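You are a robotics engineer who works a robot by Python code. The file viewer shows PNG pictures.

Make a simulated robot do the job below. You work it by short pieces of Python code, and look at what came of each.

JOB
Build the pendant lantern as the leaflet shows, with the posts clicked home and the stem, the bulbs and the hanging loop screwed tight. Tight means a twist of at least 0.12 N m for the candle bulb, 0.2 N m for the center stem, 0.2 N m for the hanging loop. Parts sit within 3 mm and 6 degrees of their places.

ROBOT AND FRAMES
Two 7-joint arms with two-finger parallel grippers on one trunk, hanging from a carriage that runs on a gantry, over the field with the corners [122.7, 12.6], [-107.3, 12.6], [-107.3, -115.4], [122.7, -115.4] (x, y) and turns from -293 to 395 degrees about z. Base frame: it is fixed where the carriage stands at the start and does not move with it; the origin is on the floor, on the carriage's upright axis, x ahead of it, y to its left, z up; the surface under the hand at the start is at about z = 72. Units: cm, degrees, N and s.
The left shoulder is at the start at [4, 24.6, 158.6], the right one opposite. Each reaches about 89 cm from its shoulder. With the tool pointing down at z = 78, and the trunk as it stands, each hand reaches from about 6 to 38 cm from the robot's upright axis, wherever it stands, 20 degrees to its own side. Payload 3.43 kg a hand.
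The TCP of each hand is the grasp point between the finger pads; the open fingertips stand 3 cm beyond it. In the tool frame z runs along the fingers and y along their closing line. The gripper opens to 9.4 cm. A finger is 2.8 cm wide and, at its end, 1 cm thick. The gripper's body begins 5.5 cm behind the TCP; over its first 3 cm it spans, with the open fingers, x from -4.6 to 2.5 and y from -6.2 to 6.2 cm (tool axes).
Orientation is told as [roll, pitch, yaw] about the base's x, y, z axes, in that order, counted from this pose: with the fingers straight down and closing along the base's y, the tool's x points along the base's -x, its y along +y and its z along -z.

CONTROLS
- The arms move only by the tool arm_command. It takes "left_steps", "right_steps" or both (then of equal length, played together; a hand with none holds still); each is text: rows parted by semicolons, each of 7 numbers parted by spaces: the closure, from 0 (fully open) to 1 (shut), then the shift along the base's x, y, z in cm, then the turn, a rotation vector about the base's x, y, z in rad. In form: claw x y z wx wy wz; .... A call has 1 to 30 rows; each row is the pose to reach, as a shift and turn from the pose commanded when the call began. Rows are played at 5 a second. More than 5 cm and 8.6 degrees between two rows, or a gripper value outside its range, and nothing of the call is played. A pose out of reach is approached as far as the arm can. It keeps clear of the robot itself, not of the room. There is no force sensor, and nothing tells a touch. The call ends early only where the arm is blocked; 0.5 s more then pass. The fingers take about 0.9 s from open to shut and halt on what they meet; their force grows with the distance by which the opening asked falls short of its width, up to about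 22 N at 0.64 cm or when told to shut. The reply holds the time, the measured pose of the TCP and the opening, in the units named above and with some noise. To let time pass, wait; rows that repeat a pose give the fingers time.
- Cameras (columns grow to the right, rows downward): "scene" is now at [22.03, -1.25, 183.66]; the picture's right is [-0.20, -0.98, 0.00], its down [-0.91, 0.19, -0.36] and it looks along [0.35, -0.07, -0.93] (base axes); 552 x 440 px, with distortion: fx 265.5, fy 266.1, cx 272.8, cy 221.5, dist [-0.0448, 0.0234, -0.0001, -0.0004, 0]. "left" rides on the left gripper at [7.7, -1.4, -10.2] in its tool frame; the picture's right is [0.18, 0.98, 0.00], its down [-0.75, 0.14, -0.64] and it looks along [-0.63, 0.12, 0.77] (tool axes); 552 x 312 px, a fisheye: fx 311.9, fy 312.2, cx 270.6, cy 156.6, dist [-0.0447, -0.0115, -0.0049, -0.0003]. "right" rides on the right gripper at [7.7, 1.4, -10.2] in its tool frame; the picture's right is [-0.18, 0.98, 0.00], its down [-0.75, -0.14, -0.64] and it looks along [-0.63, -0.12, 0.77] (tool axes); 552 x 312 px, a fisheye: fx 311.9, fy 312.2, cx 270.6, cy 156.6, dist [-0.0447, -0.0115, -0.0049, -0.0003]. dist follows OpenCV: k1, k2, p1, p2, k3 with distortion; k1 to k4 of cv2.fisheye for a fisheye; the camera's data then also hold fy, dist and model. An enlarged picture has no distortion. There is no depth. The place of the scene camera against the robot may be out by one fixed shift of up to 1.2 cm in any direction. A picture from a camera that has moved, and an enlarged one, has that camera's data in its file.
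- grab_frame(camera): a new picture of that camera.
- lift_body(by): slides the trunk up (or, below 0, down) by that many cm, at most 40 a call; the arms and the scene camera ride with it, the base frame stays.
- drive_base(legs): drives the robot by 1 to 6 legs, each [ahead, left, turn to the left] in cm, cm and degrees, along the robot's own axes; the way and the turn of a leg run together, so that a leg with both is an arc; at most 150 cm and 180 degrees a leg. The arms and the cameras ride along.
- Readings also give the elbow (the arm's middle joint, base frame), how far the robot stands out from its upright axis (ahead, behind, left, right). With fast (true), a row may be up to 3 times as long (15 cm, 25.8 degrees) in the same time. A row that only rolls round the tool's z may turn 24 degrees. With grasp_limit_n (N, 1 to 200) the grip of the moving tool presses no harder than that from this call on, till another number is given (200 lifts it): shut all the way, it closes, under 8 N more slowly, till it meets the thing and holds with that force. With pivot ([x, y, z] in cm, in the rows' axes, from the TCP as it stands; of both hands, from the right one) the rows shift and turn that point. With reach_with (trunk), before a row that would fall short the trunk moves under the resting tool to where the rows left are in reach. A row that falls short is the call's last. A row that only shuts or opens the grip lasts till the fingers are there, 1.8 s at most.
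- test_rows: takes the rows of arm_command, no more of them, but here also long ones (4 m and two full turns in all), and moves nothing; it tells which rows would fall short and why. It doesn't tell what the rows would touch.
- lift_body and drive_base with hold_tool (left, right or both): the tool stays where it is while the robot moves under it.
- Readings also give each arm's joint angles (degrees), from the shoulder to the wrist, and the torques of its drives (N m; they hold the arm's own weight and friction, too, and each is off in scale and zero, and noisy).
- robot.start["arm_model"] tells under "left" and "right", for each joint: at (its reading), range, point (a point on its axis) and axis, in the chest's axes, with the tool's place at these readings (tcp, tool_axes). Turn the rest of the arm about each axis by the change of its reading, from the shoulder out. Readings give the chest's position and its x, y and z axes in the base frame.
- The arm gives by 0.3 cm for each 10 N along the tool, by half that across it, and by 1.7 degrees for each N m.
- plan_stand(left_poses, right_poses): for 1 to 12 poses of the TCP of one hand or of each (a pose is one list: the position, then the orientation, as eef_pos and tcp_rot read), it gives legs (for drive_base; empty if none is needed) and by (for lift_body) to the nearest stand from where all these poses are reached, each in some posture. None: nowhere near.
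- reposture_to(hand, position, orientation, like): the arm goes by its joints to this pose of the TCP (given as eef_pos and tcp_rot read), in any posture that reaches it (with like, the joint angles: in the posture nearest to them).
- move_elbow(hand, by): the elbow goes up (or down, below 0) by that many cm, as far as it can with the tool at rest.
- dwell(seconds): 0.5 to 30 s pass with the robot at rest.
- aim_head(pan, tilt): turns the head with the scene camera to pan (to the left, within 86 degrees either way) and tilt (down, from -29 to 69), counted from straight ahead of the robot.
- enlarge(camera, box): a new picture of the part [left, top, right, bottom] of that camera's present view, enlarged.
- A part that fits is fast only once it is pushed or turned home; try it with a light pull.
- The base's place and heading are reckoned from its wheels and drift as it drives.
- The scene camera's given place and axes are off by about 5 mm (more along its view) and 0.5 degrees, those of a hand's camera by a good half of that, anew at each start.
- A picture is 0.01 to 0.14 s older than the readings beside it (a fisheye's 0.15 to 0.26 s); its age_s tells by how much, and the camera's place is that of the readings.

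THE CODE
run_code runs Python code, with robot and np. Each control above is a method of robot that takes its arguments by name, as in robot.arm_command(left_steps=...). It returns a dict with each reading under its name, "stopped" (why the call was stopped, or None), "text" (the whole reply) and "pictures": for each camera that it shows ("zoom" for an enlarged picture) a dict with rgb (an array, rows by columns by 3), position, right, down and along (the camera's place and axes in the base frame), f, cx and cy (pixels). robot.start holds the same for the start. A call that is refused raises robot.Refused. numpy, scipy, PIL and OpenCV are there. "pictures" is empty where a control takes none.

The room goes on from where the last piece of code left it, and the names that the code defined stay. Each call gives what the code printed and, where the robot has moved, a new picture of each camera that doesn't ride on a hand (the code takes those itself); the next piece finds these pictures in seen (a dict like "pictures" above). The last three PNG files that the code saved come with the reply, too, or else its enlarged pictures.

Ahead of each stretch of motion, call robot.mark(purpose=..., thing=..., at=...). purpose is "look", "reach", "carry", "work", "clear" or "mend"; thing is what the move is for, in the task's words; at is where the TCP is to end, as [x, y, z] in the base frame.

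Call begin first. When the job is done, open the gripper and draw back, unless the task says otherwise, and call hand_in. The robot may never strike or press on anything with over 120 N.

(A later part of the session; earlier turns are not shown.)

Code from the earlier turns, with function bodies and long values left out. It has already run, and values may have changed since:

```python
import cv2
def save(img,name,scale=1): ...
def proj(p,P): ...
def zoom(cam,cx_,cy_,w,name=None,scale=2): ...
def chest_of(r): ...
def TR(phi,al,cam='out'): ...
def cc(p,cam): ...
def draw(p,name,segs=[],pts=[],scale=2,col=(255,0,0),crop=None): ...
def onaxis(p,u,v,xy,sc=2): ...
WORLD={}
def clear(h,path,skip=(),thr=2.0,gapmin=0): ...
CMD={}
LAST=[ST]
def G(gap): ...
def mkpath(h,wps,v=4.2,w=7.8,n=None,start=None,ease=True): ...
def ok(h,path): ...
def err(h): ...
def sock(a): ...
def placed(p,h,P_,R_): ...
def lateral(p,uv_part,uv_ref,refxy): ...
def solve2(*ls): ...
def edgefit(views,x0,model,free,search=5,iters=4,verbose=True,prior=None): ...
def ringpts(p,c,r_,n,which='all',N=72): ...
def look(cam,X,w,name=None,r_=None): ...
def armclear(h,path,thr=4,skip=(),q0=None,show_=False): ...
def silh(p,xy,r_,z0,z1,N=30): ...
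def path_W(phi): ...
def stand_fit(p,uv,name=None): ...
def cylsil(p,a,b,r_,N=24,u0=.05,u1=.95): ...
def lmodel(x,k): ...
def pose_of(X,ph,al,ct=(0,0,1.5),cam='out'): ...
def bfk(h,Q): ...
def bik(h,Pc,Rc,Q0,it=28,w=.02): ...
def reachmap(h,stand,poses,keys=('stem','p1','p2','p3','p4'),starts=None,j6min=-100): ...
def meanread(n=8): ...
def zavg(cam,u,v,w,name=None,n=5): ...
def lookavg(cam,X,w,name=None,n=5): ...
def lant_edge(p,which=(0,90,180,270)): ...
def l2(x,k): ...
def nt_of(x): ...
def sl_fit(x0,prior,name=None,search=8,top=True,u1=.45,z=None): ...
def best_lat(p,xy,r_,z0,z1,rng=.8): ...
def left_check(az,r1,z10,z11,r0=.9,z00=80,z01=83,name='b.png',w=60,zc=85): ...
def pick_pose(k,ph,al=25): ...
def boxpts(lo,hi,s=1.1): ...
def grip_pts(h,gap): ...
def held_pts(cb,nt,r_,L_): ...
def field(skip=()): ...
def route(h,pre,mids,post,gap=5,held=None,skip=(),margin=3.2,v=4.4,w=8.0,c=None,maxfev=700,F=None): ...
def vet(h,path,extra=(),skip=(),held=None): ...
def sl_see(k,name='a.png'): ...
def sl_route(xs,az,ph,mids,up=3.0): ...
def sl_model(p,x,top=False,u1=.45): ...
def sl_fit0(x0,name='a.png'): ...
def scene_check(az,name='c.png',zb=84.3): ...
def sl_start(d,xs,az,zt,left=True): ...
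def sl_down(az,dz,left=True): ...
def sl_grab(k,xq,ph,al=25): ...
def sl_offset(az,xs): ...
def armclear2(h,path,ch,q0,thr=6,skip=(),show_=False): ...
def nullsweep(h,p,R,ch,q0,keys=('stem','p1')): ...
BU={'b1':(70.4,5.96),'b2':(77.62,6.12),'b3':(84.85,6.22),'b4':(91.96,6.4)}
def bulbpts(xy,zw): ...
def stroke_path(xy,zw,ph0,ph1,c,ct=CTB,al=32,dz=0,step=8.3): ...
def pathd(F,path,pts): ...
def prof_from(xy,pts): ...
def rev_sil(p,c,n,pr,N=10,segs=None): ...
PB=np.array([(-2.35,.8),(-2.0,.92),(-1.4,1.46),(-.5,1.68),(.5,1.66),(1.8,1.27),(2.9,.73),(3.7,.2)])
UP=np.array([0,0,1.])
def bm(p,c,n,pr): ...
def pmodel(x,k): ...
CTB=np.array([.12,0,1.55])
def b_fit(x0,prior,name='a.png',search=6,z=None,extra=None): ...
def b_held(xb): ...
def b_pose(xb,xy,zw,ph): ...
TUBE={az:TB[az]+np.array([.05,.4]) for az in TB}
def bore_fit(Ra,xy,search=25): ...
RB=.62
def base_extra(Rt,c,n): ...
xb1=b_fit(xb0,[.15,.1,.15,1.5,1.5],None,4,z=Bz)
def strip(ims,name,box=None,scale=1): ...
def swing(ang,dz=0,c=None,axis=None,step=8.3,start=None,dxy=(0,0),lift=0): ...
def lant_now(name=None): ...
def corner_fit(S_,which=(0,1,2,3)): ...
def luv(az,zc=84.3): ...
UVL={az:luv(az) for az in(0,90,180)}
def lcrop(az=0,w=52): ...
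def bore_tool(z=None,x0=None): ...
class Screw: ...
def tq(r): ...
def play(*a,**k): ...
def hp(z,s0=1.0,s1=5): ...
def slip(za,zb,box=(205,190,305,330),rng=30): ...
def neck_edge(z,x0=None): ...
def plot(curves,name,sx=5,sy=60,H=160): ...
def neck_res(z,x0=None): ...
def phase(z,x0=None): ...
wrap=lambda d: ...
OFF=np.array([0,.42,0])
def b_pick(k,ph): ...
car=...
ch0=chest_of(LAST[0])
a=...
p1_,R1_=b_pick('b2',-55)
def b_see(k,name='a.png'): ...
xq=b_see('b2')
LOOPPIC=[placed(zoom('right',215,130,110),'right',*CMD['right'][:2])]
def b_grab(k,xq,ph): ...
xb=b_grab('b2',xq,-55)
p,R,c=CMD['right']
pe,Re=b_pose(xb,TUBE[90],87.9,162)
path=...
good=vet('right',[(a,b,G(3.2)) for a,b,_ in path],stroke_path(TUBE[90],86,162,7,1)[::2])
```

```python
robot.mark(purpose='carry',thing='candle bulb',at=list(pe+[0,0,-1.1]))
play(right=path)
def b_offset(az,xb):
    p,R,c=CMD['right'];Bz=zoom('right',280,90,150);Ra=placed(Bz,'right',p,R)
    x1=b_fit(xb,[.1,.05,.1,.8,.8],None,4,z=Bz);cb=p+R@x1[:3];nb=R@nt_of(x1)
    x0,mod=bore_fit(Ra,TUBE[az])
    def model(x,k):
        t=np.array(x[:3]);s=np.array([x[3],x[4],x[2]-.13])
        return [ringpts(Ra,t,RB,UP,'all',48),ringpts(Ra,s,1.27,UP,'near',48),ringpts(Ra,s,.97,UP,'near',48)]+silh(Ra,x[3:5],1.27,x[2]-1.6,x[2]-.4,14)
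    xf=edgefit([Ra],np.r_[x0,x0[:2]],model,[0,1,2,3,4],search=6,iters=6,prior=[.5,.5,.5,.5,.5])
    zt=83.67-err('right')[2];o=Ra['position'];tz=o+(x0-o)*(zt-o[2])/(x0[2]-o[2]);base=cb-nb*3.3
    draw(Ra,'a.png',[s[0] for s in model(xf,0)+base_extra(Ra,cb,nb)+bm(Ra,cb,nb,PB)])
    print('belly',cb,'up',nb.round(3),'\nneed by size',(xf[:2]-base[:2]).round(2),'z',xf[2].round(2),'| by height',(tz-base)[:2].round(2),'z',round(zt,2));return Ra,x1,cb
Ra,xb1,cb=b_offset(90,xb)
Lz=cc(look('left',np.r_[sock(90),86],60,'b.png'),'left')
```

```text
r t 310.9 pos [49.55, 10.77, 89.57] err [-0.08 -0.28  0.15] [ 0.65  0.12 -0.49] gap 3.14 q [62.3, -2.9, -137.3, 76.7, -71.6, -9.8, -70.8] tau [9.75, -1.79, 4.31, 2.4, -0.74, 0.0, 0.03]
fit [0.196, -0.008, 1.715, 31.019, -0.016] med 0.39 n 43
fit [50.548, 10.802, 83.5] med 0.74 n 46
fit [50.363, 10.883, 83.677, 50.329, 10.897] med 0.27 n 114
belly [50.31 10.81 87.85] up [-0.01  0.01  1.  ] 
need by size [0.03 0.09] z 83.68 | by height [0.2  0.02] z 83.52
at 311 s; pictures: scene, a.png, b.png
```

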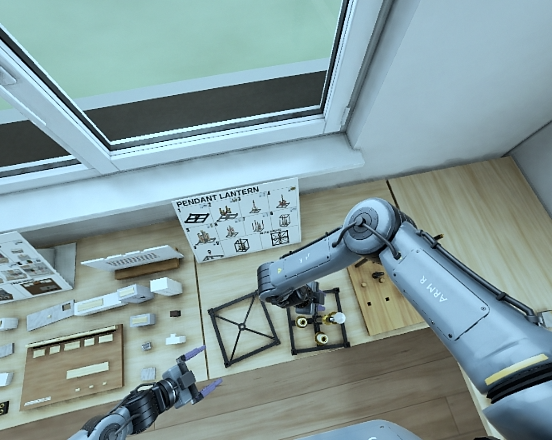

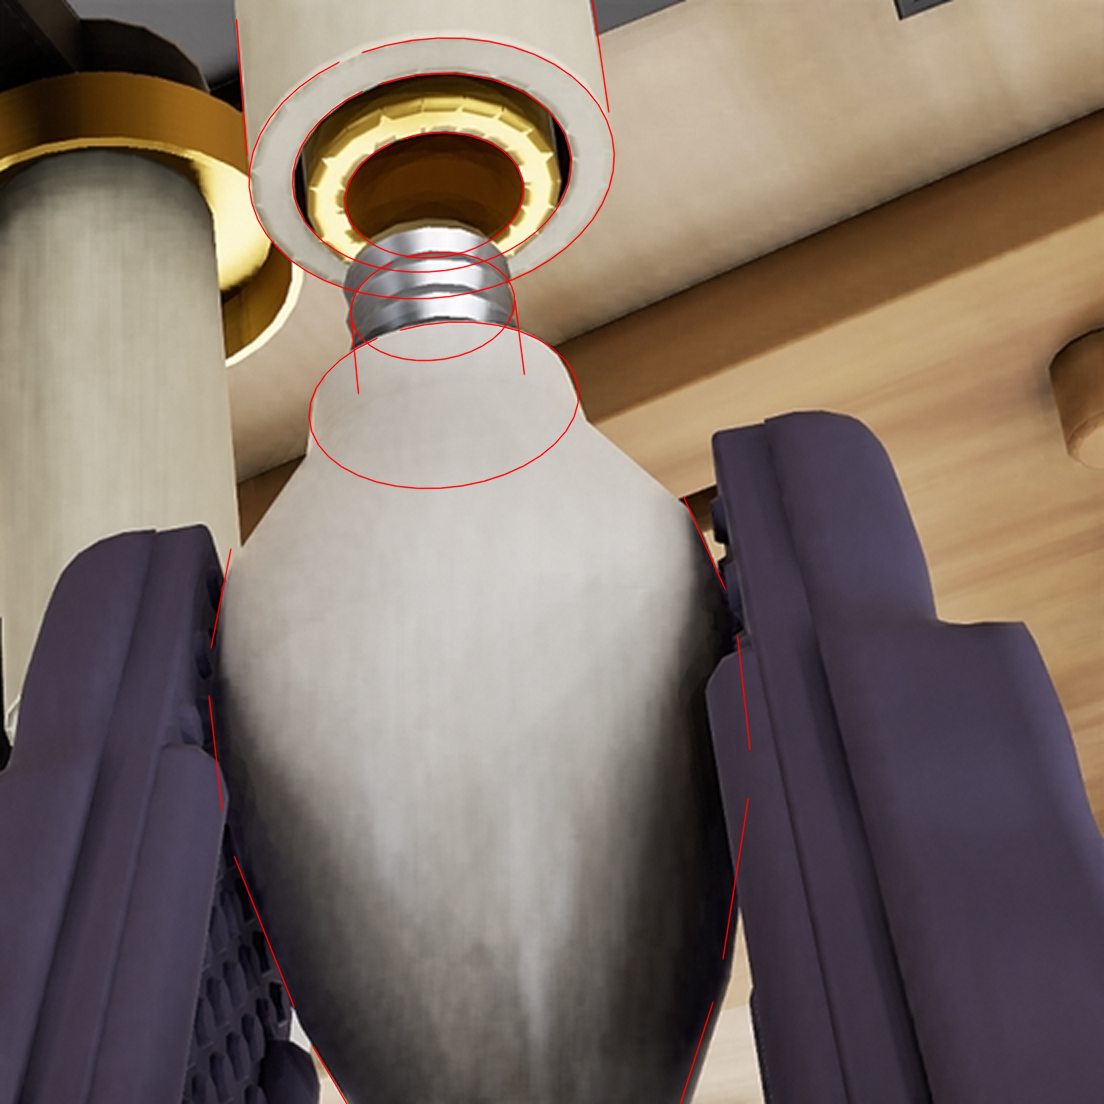

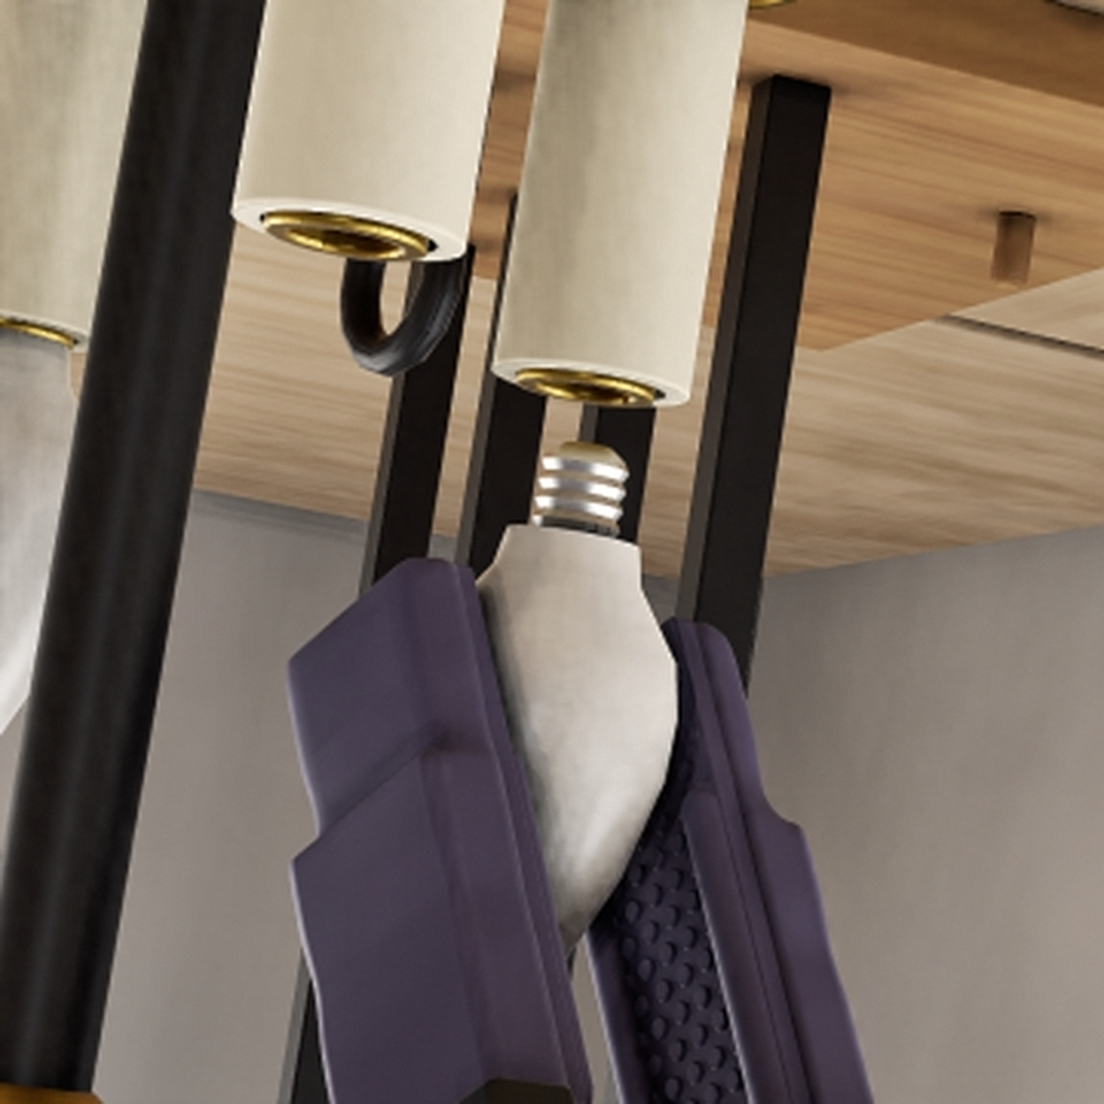

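```python
l1=lateral(Ra,(430,290),(435,195),TUBE[90]);l2_=lateral(Lz,(581,485),(587,387),sock(90));need=-solve2(l1,l2_);print(l1,l2_,'need',need)
gap=onaxis(Lz,573,534,sock(90))[2]-onaxis(Lz,587,387,sock(90))[2];print('neck gap',gap)
```

```text
(array([0.4 , 0.91]), np.float64(-0.10480925197026046)) (array([-0.33,  0.94]), np.float64(0.10840341254672009)) need [ 0.29 -0.01]
neck gap 1.9079904656847617
at 311 s; pictures: none, as the robot has not moved
```

```python
def b_insert(need,drop,az):
    p,R,c=CMD['right'];q=p+np.r_[need,0]
    r=play(right=[(q-[0,0,.25],R,1),(q-[0,0,drop-.55],R,1),(q-[0,0,drop-.2],R,1),(q-[0,0,drop+.15],R,1)])
    if az in UVL: save(lcrop(az)['rgb'][130:480,100:460],'b.png',2)
    z=zoom('right',275,75,90);save(z['rgb'],'a.png');return z
z0=b_insert(np.array([.26,0]),1.17,90)
```

```text
r t 311.9 pos [49.65, 10.76, 88.52] err [-0.24 -0.29  0.42] [ 0.3   0.13 -0.1 ] gap 3.14 q [59.8, -1.6, -135.0, 73.8, -72.7, -12.0, -74.3] tau [9.0, -1.68, 3.96, 1.45, -0.46, -0.31, -0.15]
at 312 s; pictures: scene, b.png, a.png
```

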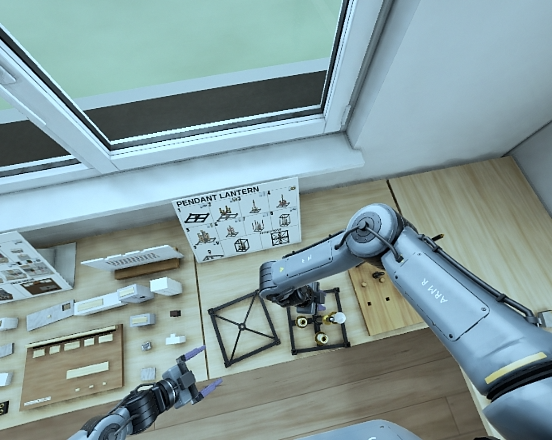

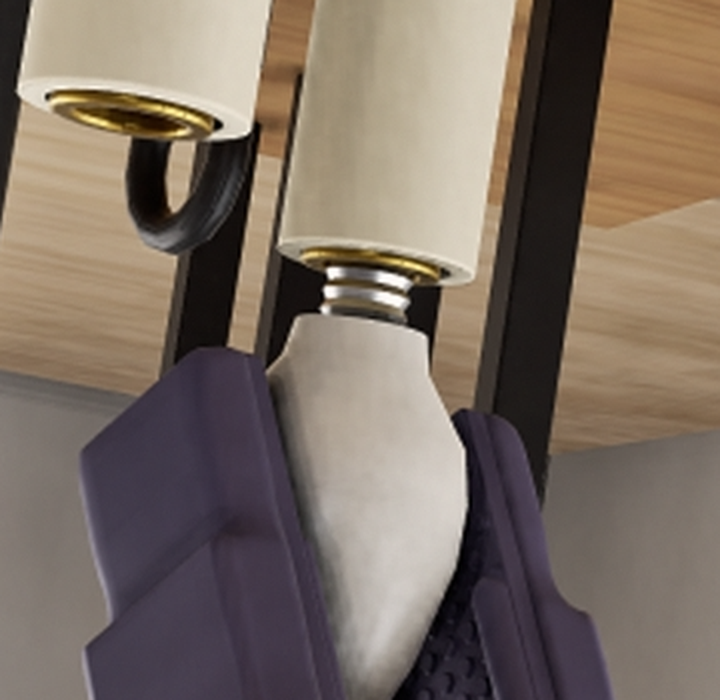

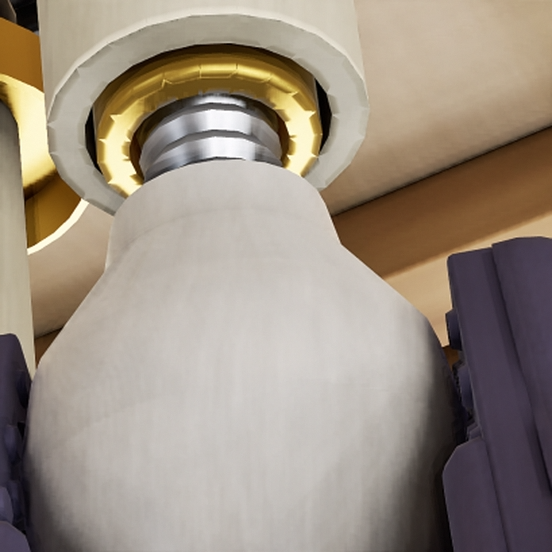

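```python
def b_first(az,xb1,ph,ang,pre=.22):
    p,R,c=CMD['right'];a=np.radians(ph);ax=(p+R@xb1[:3])[:2]+.09*np.array([np.cos(a),np.sin(a)])+.05*np.array([-np.sin(a),np.cos(a)])
    s=Screw(az,p+[0,0,pre],R,ax,ang);d=.254*-ang/360;pa=s.arc(0,ang,.13,.13+d,1)
    assert vet('right',[(a_,b_,G(3.2)) for a_,b_,_ in pa],skip=('t'+'ENWS'[az//90],'sl'+'ENWS'[az//90]))
    robot.mark(purpose='work',thing='candle bulb',at=list(pa[-1][0]))
    r=play(right=pa);s.a=ang;s.adv=d;s.turned=-ang;return s
def springback(s):
    za=zoom('right',275,75,90);p,R,c=CMD['right'];e0=err('right');r=play(right=[(p,R,G(4.5))]);zb=zoom('right',275,75,90)
    g=lambda z:cv2.cvtColor(z['rgb'],cv2.COLOR_RGB2GRAY)[10:250,40:400].astype(np.float32)
    sh,q=cv2.phaseCorrelate(g(za),g(zb));Ra=placed(za,'right',p,R);m=-(Ra['right']*sh[0]+Ra['down']*sh[1])*15.6/za['f']
    dr=err('right')-e0;print('hand moved, by picture',m.round(2),round(q,2),'by readings',dr.round(2));strip([za,zb],'a.png');return m,dr,Ra
L0=lcrop(90);sN=b_first(90,xb1,162,-156);strip([L0,lcrop(90)],'b.png',(140,130,420,480),2)
```

```text
20 rows {'stem': (1.85, 'body', 19)} ({}, [28.0, 50.0, -87.0, 93.0, -30.0, -6.0, 14.0], 0.0) 
every row is in reach
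r t 316.3 pos [50.73, 10.68, 88.28] err [-0.38 -0.12  0.2 ] [-0.16  0.07 -0.35] gap 3.14 q [27.9, 50.0, -86.5, 93.3, -30.3, -6.9, 14.0] tau [5.86, 6.88, 4.77, 4.44, 0.0, -0.12, 0.04]
at 316 s; pictures: scene, b.png
```

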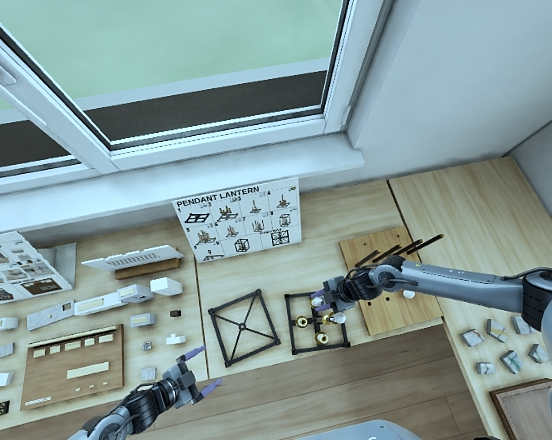

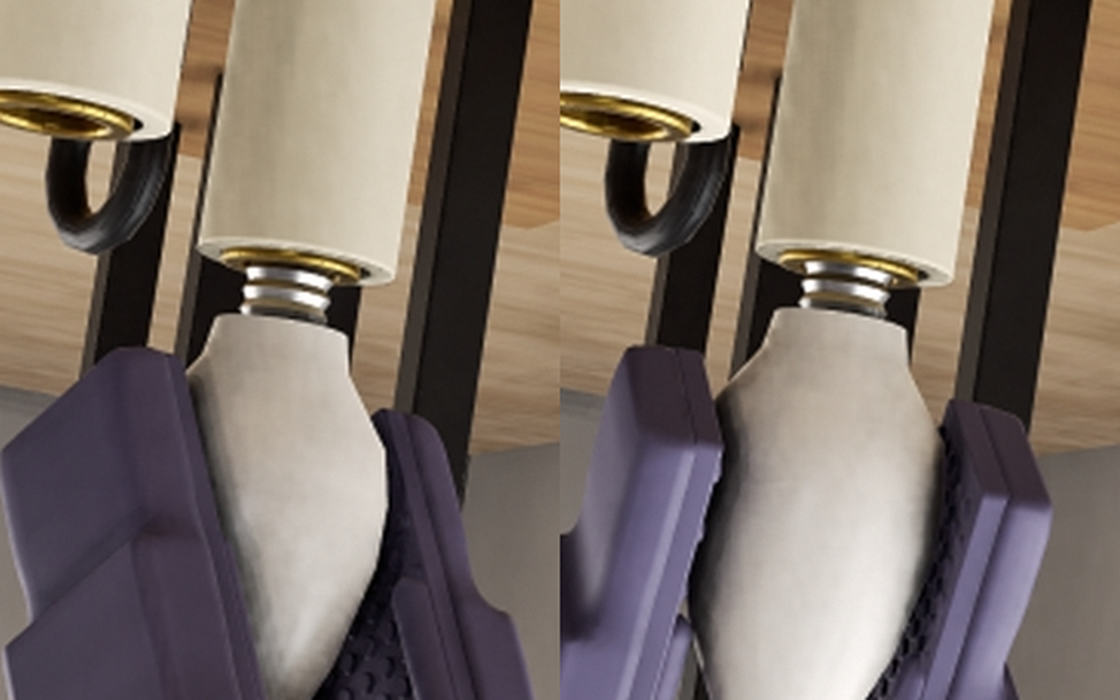

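```python
m,dr,Ra=springback(sN)
```

```text
r t 317.1 pos [50.97, 10.59, 88.33] err [-0.14 -0.21  0.25] [-0.38 -0.36 -0.1 ] gap 4.55 q [28.0, 50.0, -86.6, 93.3, -30.6, -7.3, 14.3] tau [6.0, 4.51, 4.65, 6.25, 0.2, 0.44, -0.01]
hand moved, by picture [ 0.1   0.08 -0.28] 0.22 by readings [ 0.24 -0.09  0.05]
at 317 s; pictures: scene, a.png
```

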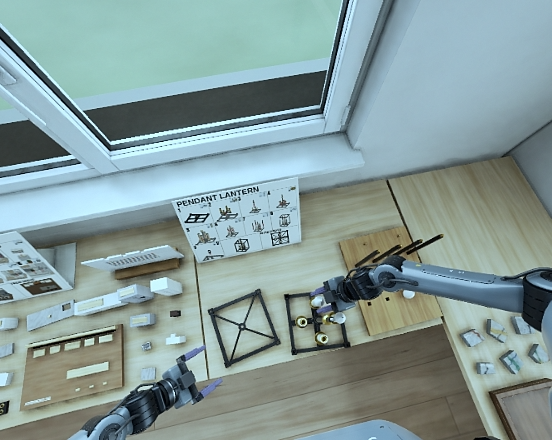

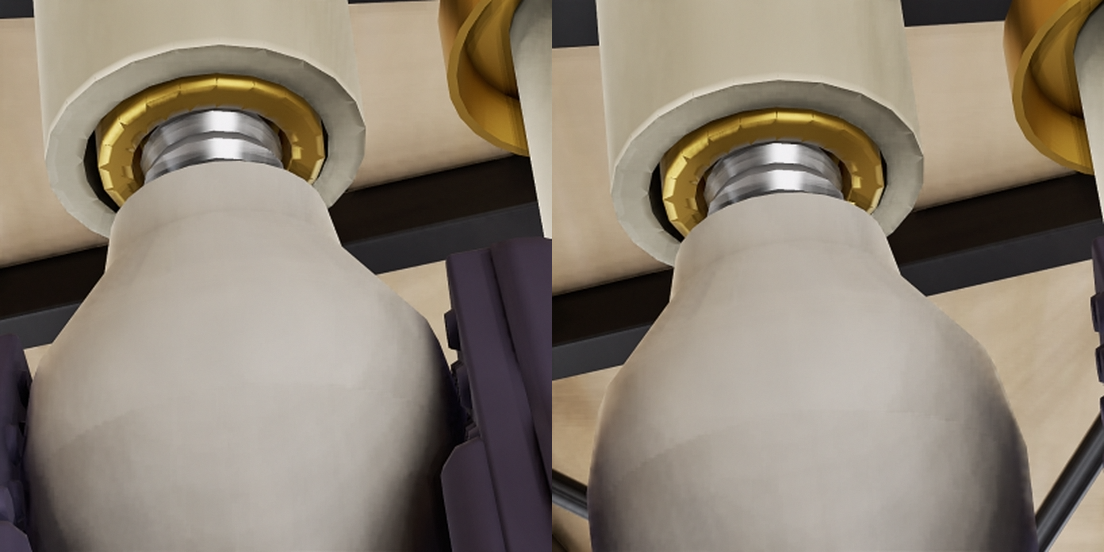

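```python
sN.p0[0]-=.12;sN.ax[0]-=.12;sN.dxy=np.array([-.15,-.02])
ims=[lcrop(90)];rs=[]
for i in range(2):
    r=sN.back(opened=i==0);print('start',tq(r));r=sN.turn();print('end  ',tq(r));ims.append(lcrop(90));rs.append(zoom('right',275,75,90))
strip(ims,'b.png',(210,210,350,330),2);strip(rs,'a.png',(90,20,370,280))
```

```text
start ([10.77, -1.79, 4.05, 1.82, -0.84, -0.6, -0.02], [-0.05, -0.24, 0.13], 3.23, [60, -2, -135, 74, -73, -12, -74])
end   ([5.11, 3.65, 3.97, 6.65, 0.02, 0.96, -0.15], [0.09, -0.13, 0.09], 3.22, [28, 50, -86, 94, -30, -8, 14])
start ([9.49, -1.73, 4.32, 2.65, -0.84, -0.02, -0.02], [-0.15, -0.16, 0.04], 3.21, [59, -2, -135, 73, -73, -12, -75])
end   ([5.3, 3.34, 4.19, 9.25, -0.01, 1.85, 0.01], [0.07, -0.11, 0.09], 3.2, [28, 50, -86, 93, -30, -8, 14])
at 338 s; pictures: scene, b.png, a.png
```

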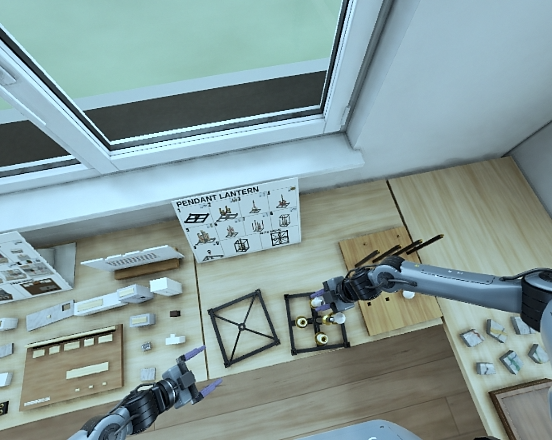

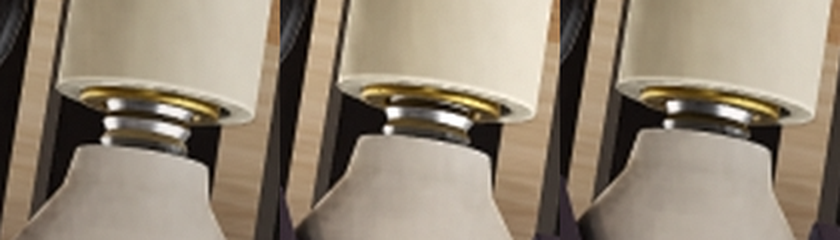

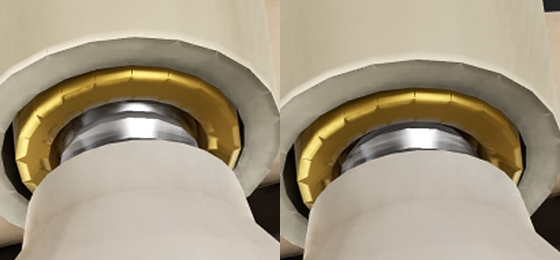

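```python
def s_turn(s,a1=None,feed=1,extra=.06):
    a1=s.ang if a1 is None else a1;d=s.pitch*(s.a-a1)/360*feed;ex=lambda a:extra*a/s.ang
    pa=s.arc(s.a,a1,s.adv+ex(s.a),s.adv+d+ex(a1),1);ac=armclear('right',pa,thr=2.2)[0];assert not ac,ac
    r=play(right=pa,quiet=True);s.turned+=s.a-a1;s.a=a1;s.adv+=d;return r
Screw.turn=s_turn
def b_strokes(s,n,opened=False):
    ims=[];rs=[]
    for i in range(n):
        r=s.back(opened=opened and i==0);r=s.turn();print('end',s.turned,tq(r));rs.append(zoom('right',275,75,90))
        if s.az in UVL: ims.append(lcrop(s.az))
    return ims,rs
def b_final(s,x0,steps,F=14,a0=0):
    r=s.back(a0,F=F);rs=[zoom('right',275,75,90)];print(tq(r),phase(rs[-1],x0));ims=[]
    for a in steps:
        r=s.turn(a,feed=1 if s.turned<1040 else 0);rs.append(zoom('right',275,75,90));print(a,s.turned,tq(r),phase(rs[-1],x0))
        if s.az in UVL: ims.append(lcrop(s.az))
    return ims,rs
ims,rs=b_strokes(sN,3)
i2,r2=b_final(sN,xb1,(-148,-156))
strip(ims+i2,'b.png',(210,210,350,330),2);strip(rs+r2,'a.png',(90,20,370,280))
```

```text
end 624 ([5.51, 3.4, 4.82, 7.74, 0.38, 1.39, 0.07], [0.11, -0.07, 0.19], 3.16, [28, 49, -86, 93, -31, -7, 14])
end 780 ([5.13, 3.07, 4.48, 7.11, -0.04, 1.58, 0.04], [0.08, -0.05, 0.17], 3.16, [26, 49, -85, 92, -31, -8, 14])
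end 936 ([5.76, 3.68, 4.36, 7.14, 0.11, 1.35, -0.01], [-0.08, -0.05, 0.22], 3.16, [27, 49, -85, 92, -31, -7, 14])
([8.97, -2.11, 4.24, 3.28, -0.87, 0.33, 0.01], [-0.1, -0.23, 0.24], 3.15, [59, -2, -135, 72, -73, -13, -75]) (-4.5, 1.9)
-148 1084 ([6.02, 3.81, 5.06, 6.25, 0.26, 1.05, 0.07], [-0.11, -0.14, 0.19], 3.15, [31, 47, -88, 90, -36, -5, 9]) (0.3, 1.9)
-156 1092 ([5.47, 5.32, 4.12, 4.52, -0.04, 0.09, 0.36], [-0.18, -0.2, 0.25], 3.18, [27, 49, -86, 92, -31, -7, 13]) (6.1, 1.3)
at 382 s; pictures: scene, b.png, a.png
```

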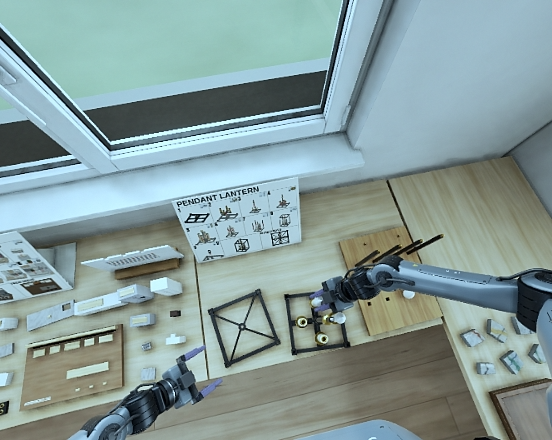

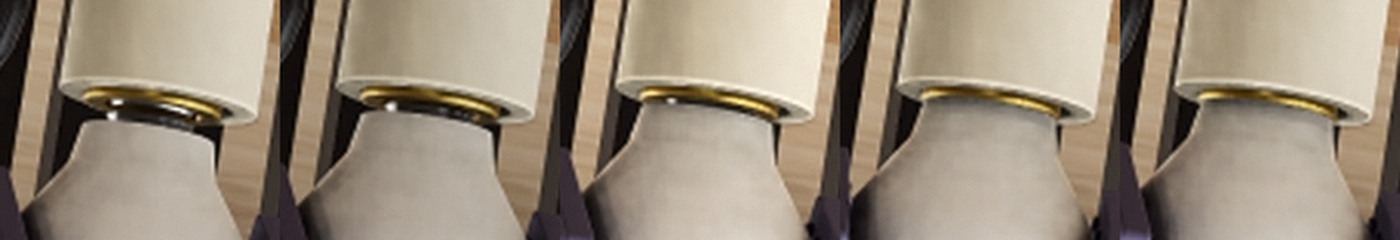

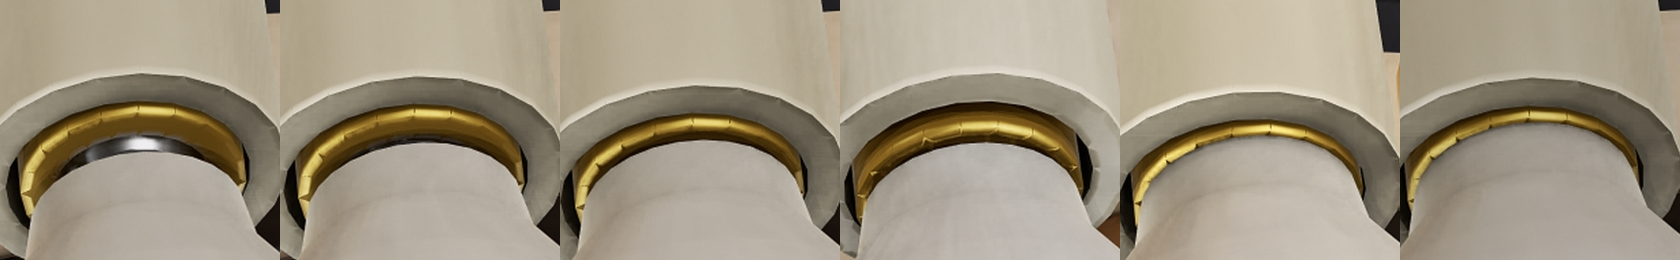

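```python
robot.mark(purpose='clear',thing='candle bulb',at=list(CMD['right'][0]))
p,R,c=CMD['right'];r=play(right=[(p,R,G(4.6))],quiet=True)
WORLD['bulbN']=bulbpts(sock(90),85.95)
OFF=np.array([0.05,.6,0])
p1_,R1_=b_pick('b3',-55)
path=route('right',[(p-R[:,2]*4.5+[0,0,.8],R,G(4.8))],[(60,8,92,-10,32),(75,3,88,-40,32)],[(p1_-R1_[:,2]*2.5+[0,0,2.5],R1_,G(5.0))],maxfev=500,margin=3)
good=vet('right',path,[(p1_,R1_,0)])
pe,Re=b_pose(xb1,TUBE[270],87.9,-17)
car=mkpath('right',[(p1_+[0,0,4],R1_,1),((66,-1,88),TR(-35,32),1),(pe+[0,0,1.2],Re,1),(pe,Re,1)],start=(p1_,R1_,1))
ch0=chest_of(LAST[0]);a=armclear2('right',path+[(p1_,R1_,1)]+car,ch0,LAST[0]['right_joint angles']);print(a)
for i in range(2):
    a=armclear2('right',stroke_path(sock(270),86,-17,-173,1),ch0,a[1]);print(a)
    a=armclear2('right',stroke_path(sock(270),86,-173,-17,1),ch0,a[1]);print(a)
print(ok('right',path+[(p1_,R1_,1)]+car+stroke_path(sock(270),86,-17,-173,1)))
```

```text
mids [[65.3, 11.3, 90.0, -15.3, 31.4], [77.4, 8.5, 86.6, -38.2, 32.1]] short 0.0
11 rows {'stem': (1.53, 'f1', 0), 'bulbN': (0.31, 't1', 0), 'b3': (1.23, 't1', 10), 'b4': (1.95, 'f2', 10)} ({}, [-5.0, 62.0, -70.0, 62.0, 11.0, 22.0, 50.0], 0.0) 
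every row is in reach
({}, [-3.0, 56.0, -74.0, 108.0, -5.0, -22.0, 14.0], 0.0, 33)
({}, [-29.0, -13.0, -34.0, 82.0, 84.0, -34.0, 42.0], 0.16, 0)
({}, [-17.0, 50.0, -55.0, 104.0, -12.0, -19.0, 5.0], 0.0, 1)
({}, [-29.0, -13.0, -34.0, 82.0, 84.0, -34.0, 42.0], 0.16, 0)
({}, [-17.0, 50.0, -55.0, 104.0, -12.0, -19.0, 5.0], 0.0, 1)
right hand would fall short: row 30 (row 30: the arm would meet the robot's body; short by 0.1 cm and 7.0 degrees; another posture of the arm reaches the last pose; with reach_with the robot looks for a place from which the rows are in reach)
at 382 s; pictures: scene
```

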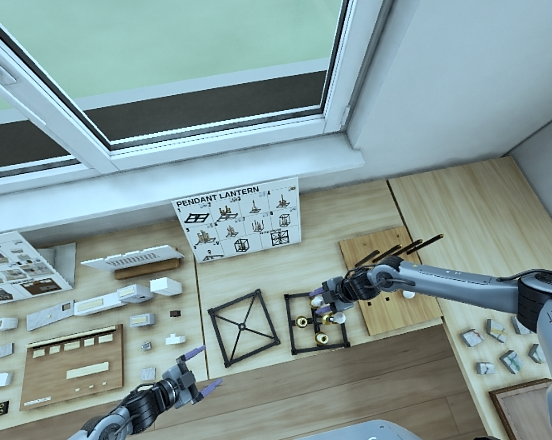

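```python
robot.mark(purpose='reach',thing='candle bulb',at=list(p1_))
play(right=path)
xq=b_see('b3')
```

```text
r t 385.2 pos [85.86, 4.84, 82.25] err [-0.23 -0.28  0.23] [-0.24  0.35  0.16] gap 4.95 q [-2.9, 63.0, -73.8, 62.2, 12.9, 21.7, 51.9] tau [1.31, 12.56, 2.83, 0.66, 0.67, 0.26, -0.1]
fit [84.869, 6.791, 76.07] med 0.52 n 141
vs scene [0.  0.6]
at 385 s; pictures: scene, a.png
```

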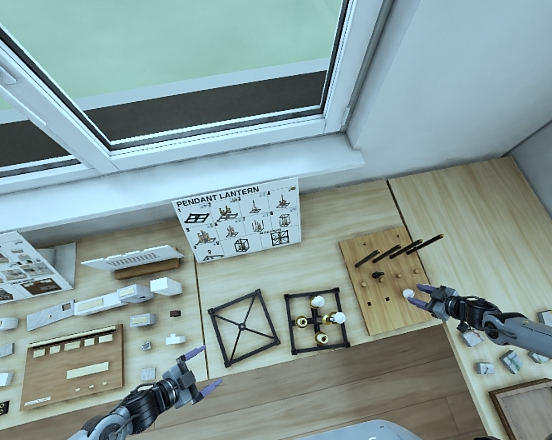

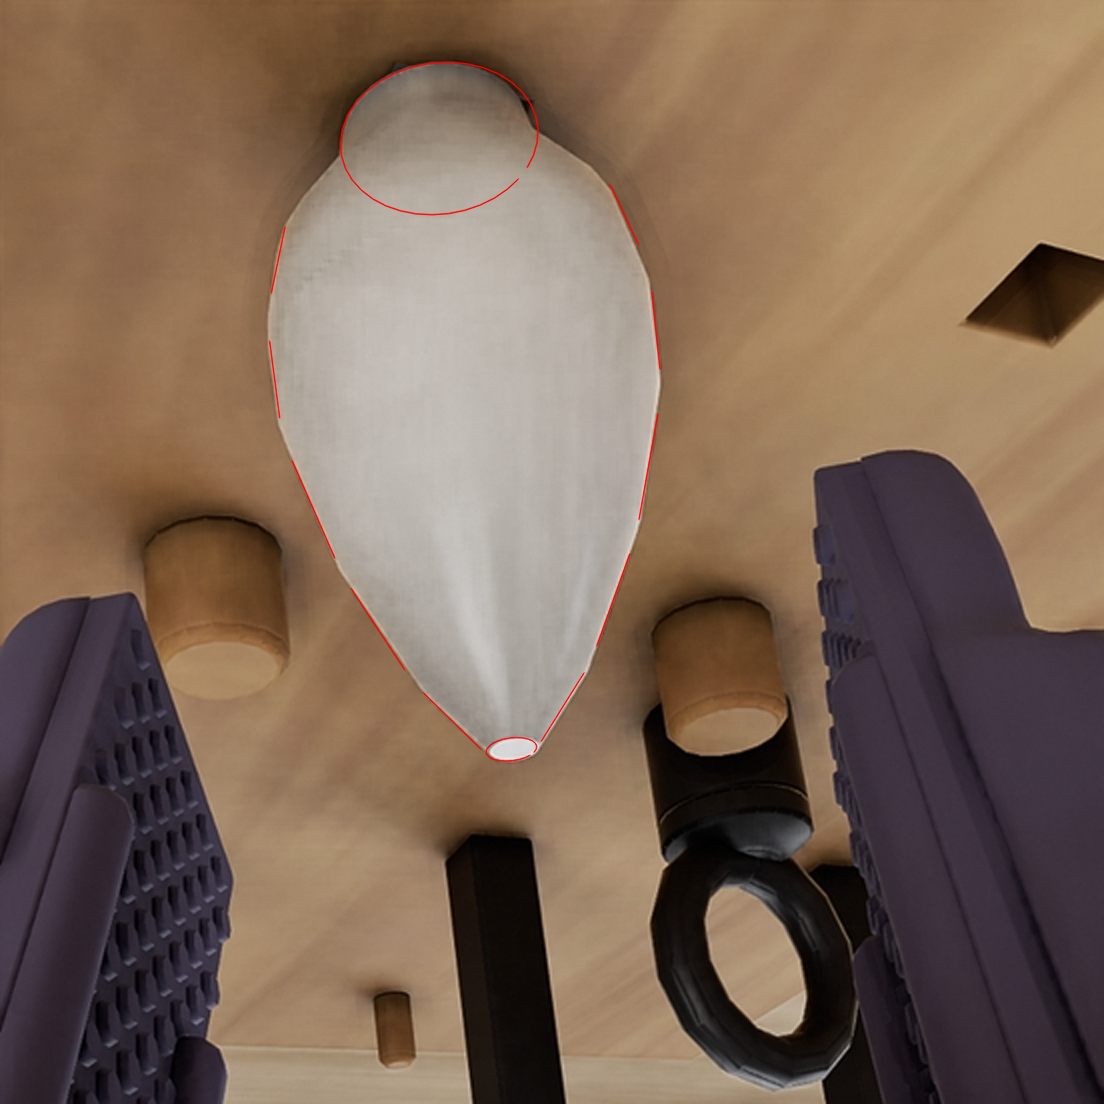

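```python
LOOPPIC.append(placed(zoom('right',325,130,110),'right',*CMD['right'][:2]))
xb=b_grab('b3',xq-[0,0,.1],-55)
assert np.linalg.norm(xb[:3]-CTB)<.35 and 3.0<LAST[0]['right_finger_gap']<3.4
p,R,c=CMD['right'];pe,Re=b_pose(xb,TUBE[270],87.9,-17)
path=route('right',[(p+[0,0,1.2],R,1),(p+[0,0,3],R,1)],[(72,2,86,-40,32),(58,-2.5,91,-25,32)],[(pe+[0,0,1.2],Re,1),(pe,Re,1)],gap=3.2,held=b_held(xb),maxfev=500)
good=vet('right',[(a,b,G(3.2)) for a,b,_ in path],stroke_path(TUBE[270],86,-17,-156,1)[::2]);assert good
robot.mark(purpose='carry',thing='candle bulb',at=list(pe+[0,0,-1.1]))
play(right=path)
Ra,xb1,cb=b_offset(270,xb)
Sz=cc(look('scene',np.r_[sock(270),86],30,'c.png'),'scene');Lz=cc(look('left',np.r_[sock(270),86],60,'b.png'),'left')
```

```text
r t 387.8 pos [84.98, 5.9, 77.61] err [-0.3  -0.3   0.26] [-0.23  0.15 -0.14] gap 3.13 q [0.3, 52.1, -73.6, 46.7, 10.5, 26.4, 50.0] tau [1.4, 10.88, 2.51, -0.41, 0.74, 0.36, -0.05]
fit [0.137, 0.007, 1.465, 30.465, -0.068] med 0.42 n 61
mids [[71.7, 2.2, 85.4, -39.0, 32.2], [57.7, -2.8, 89.8, -23.3, 31.3]] short 0.0
11 rows {'b4': (2.31, 'f2', 0), 'board': (2.38, 't2', 0), 'bulbE': (2.07, 't2', 8), 'stem': (1.2, 'body', 10), 'tS': (2.41, 't1', 10)} ({}, [0.0, 56.0, -79.0, 108.0, -3.0, -22.0, 15.0], 0.0) 
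every row is in reach
r t 390.4 pos [49.6, -1.17, 89.38] err [-0.18 -0.19  0.15] [-0.3   0.13 -0.05] gap 3.13 q [5.2, 56.8, -85.1, 108.5, -1.5, -22.5, 17.3] tau [1.41, 6.3, 1.98, 8.11, 0.2, 0.56, -0.03]
fit [0.143, 0.01, 1.473, 31.406, -0.186] med 0.31 n 46
fit [49.256, -0.771, 83.5] med 0.26 n 48
fit [49.217, -0.756, 83.462, 49.244, -0.703] med 0.24 n 115
belly [49.18 -0.8  87.89] up [-0.01  0.01  1.  ] 
need by size [-0.02  0.07] z 83.46 | by height [0.04 0.04] z 83.52
at 390 s; pictures: scene, a.png, c.png, b.png
```

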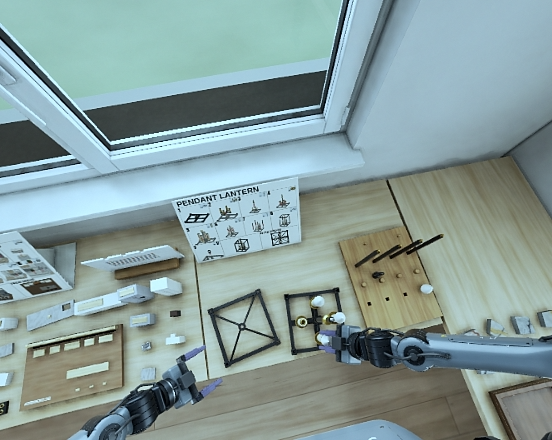

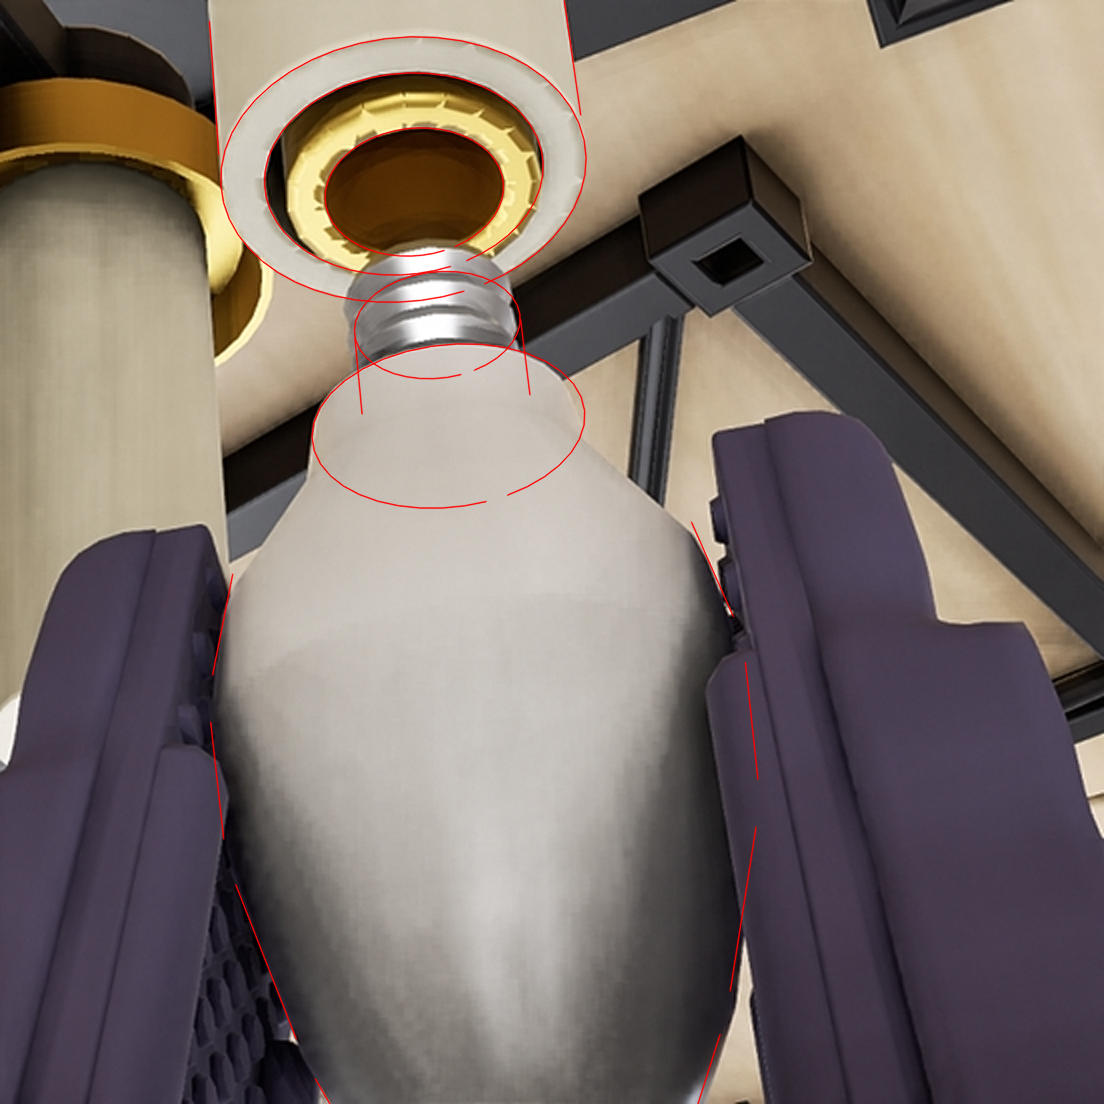

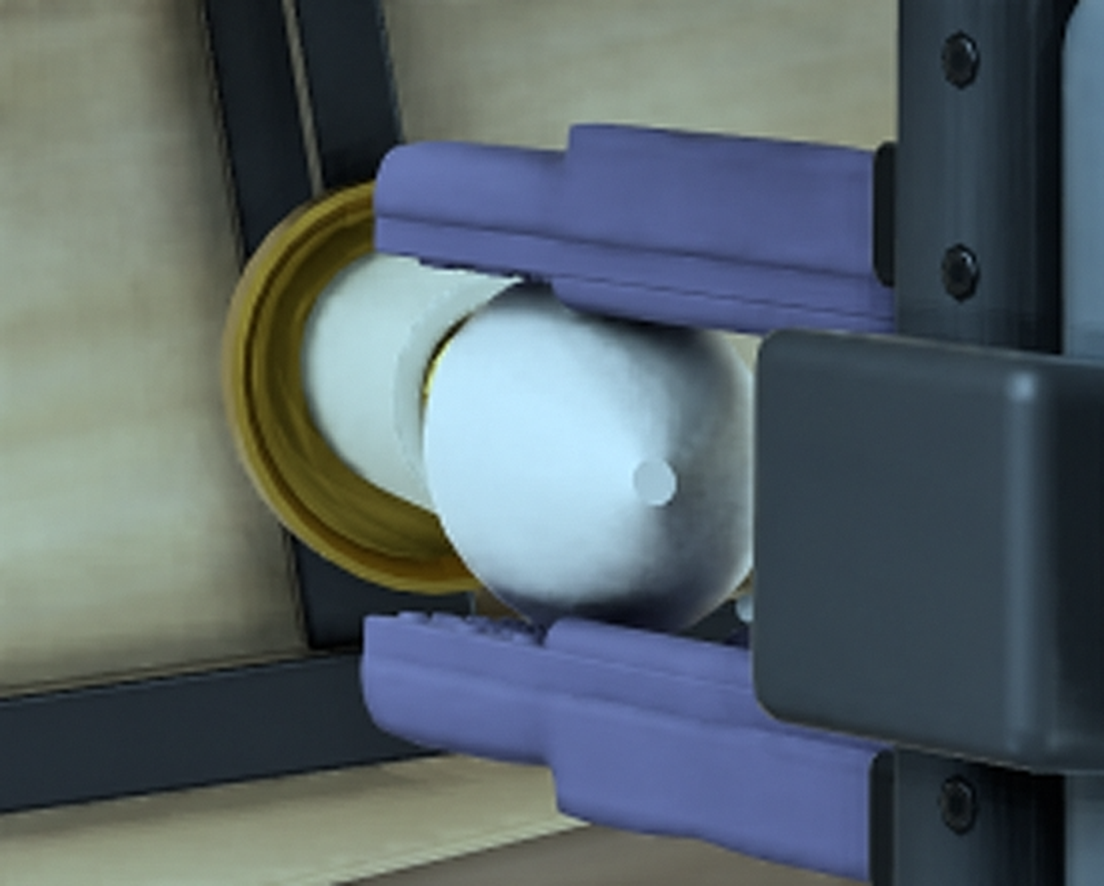

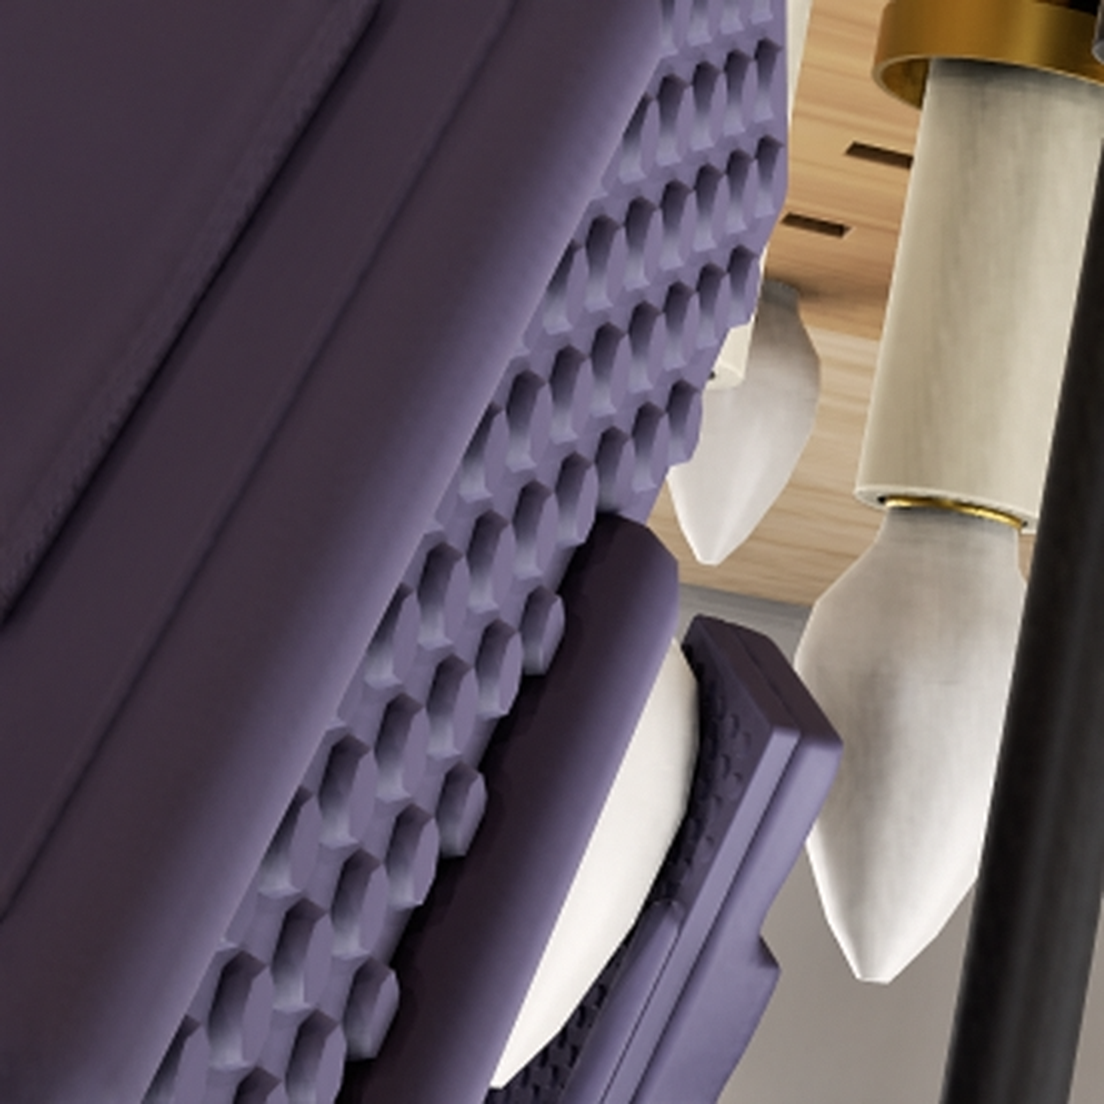

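```python
z1=b_insert(np.array([-.05,.03]),1.2,270)
strip([z0,z1],'a.png')
```

```text
r t 391.5 pos [49.53, -1.15, 88.13] err [-0.2  -0.2   0.25] [-0.28 -0.09 -0.2 ] gap 3.13 q [5.1, 55.2, -85.0, 106.0, -1.3, -21.6, 17.1] tau [0.69, 5.73, 1.49, 6.81, -0.11, -0.06, 0.01]
at 392 s; pictures: scene, a.png
```

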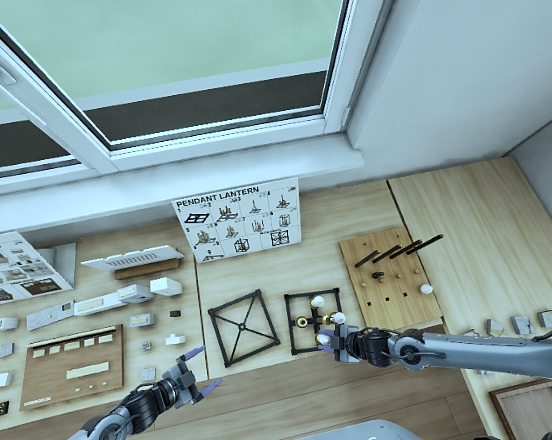

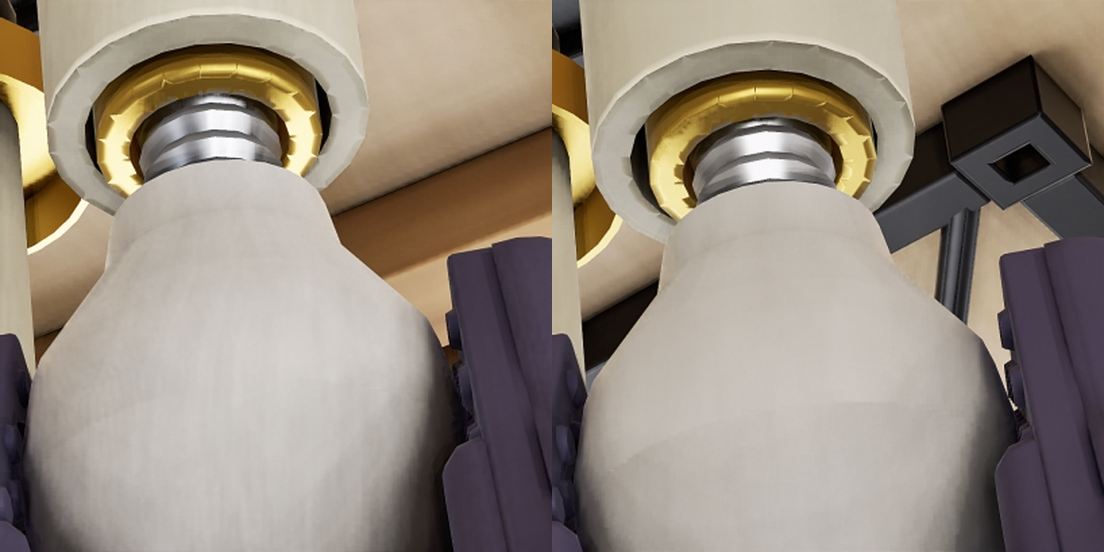

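```python
sS=b_first(270,xb1,-17,-139,pre=.13)
z2=zoom('right',275,75,90);strip([z1,z2],'b.png')
```

```text
18 rows {'stem': (1.31, 't1', 15), 'bulbE': (2.48, 'f2', 0)} ({}, [-33.0, -6.0, -39.0, 88.0, 76.0, -34.0, 35.0], 0.0) 
every row is in reach
r t 395.5 pos [48.66, -1.13, 88.17] err [-0.07 -0.2   0.39] [ 0.51  0.29 -0.2 ] gap 3.13 q [-30.9, -2.9, -43.2, 88.2, 79.9, -37.0, 36.9] tau [-3.19, -3.83, -1.59, 5.81, 0.2, -0.2, -0.02]
at 395 s; pictures: scene, b.png
```

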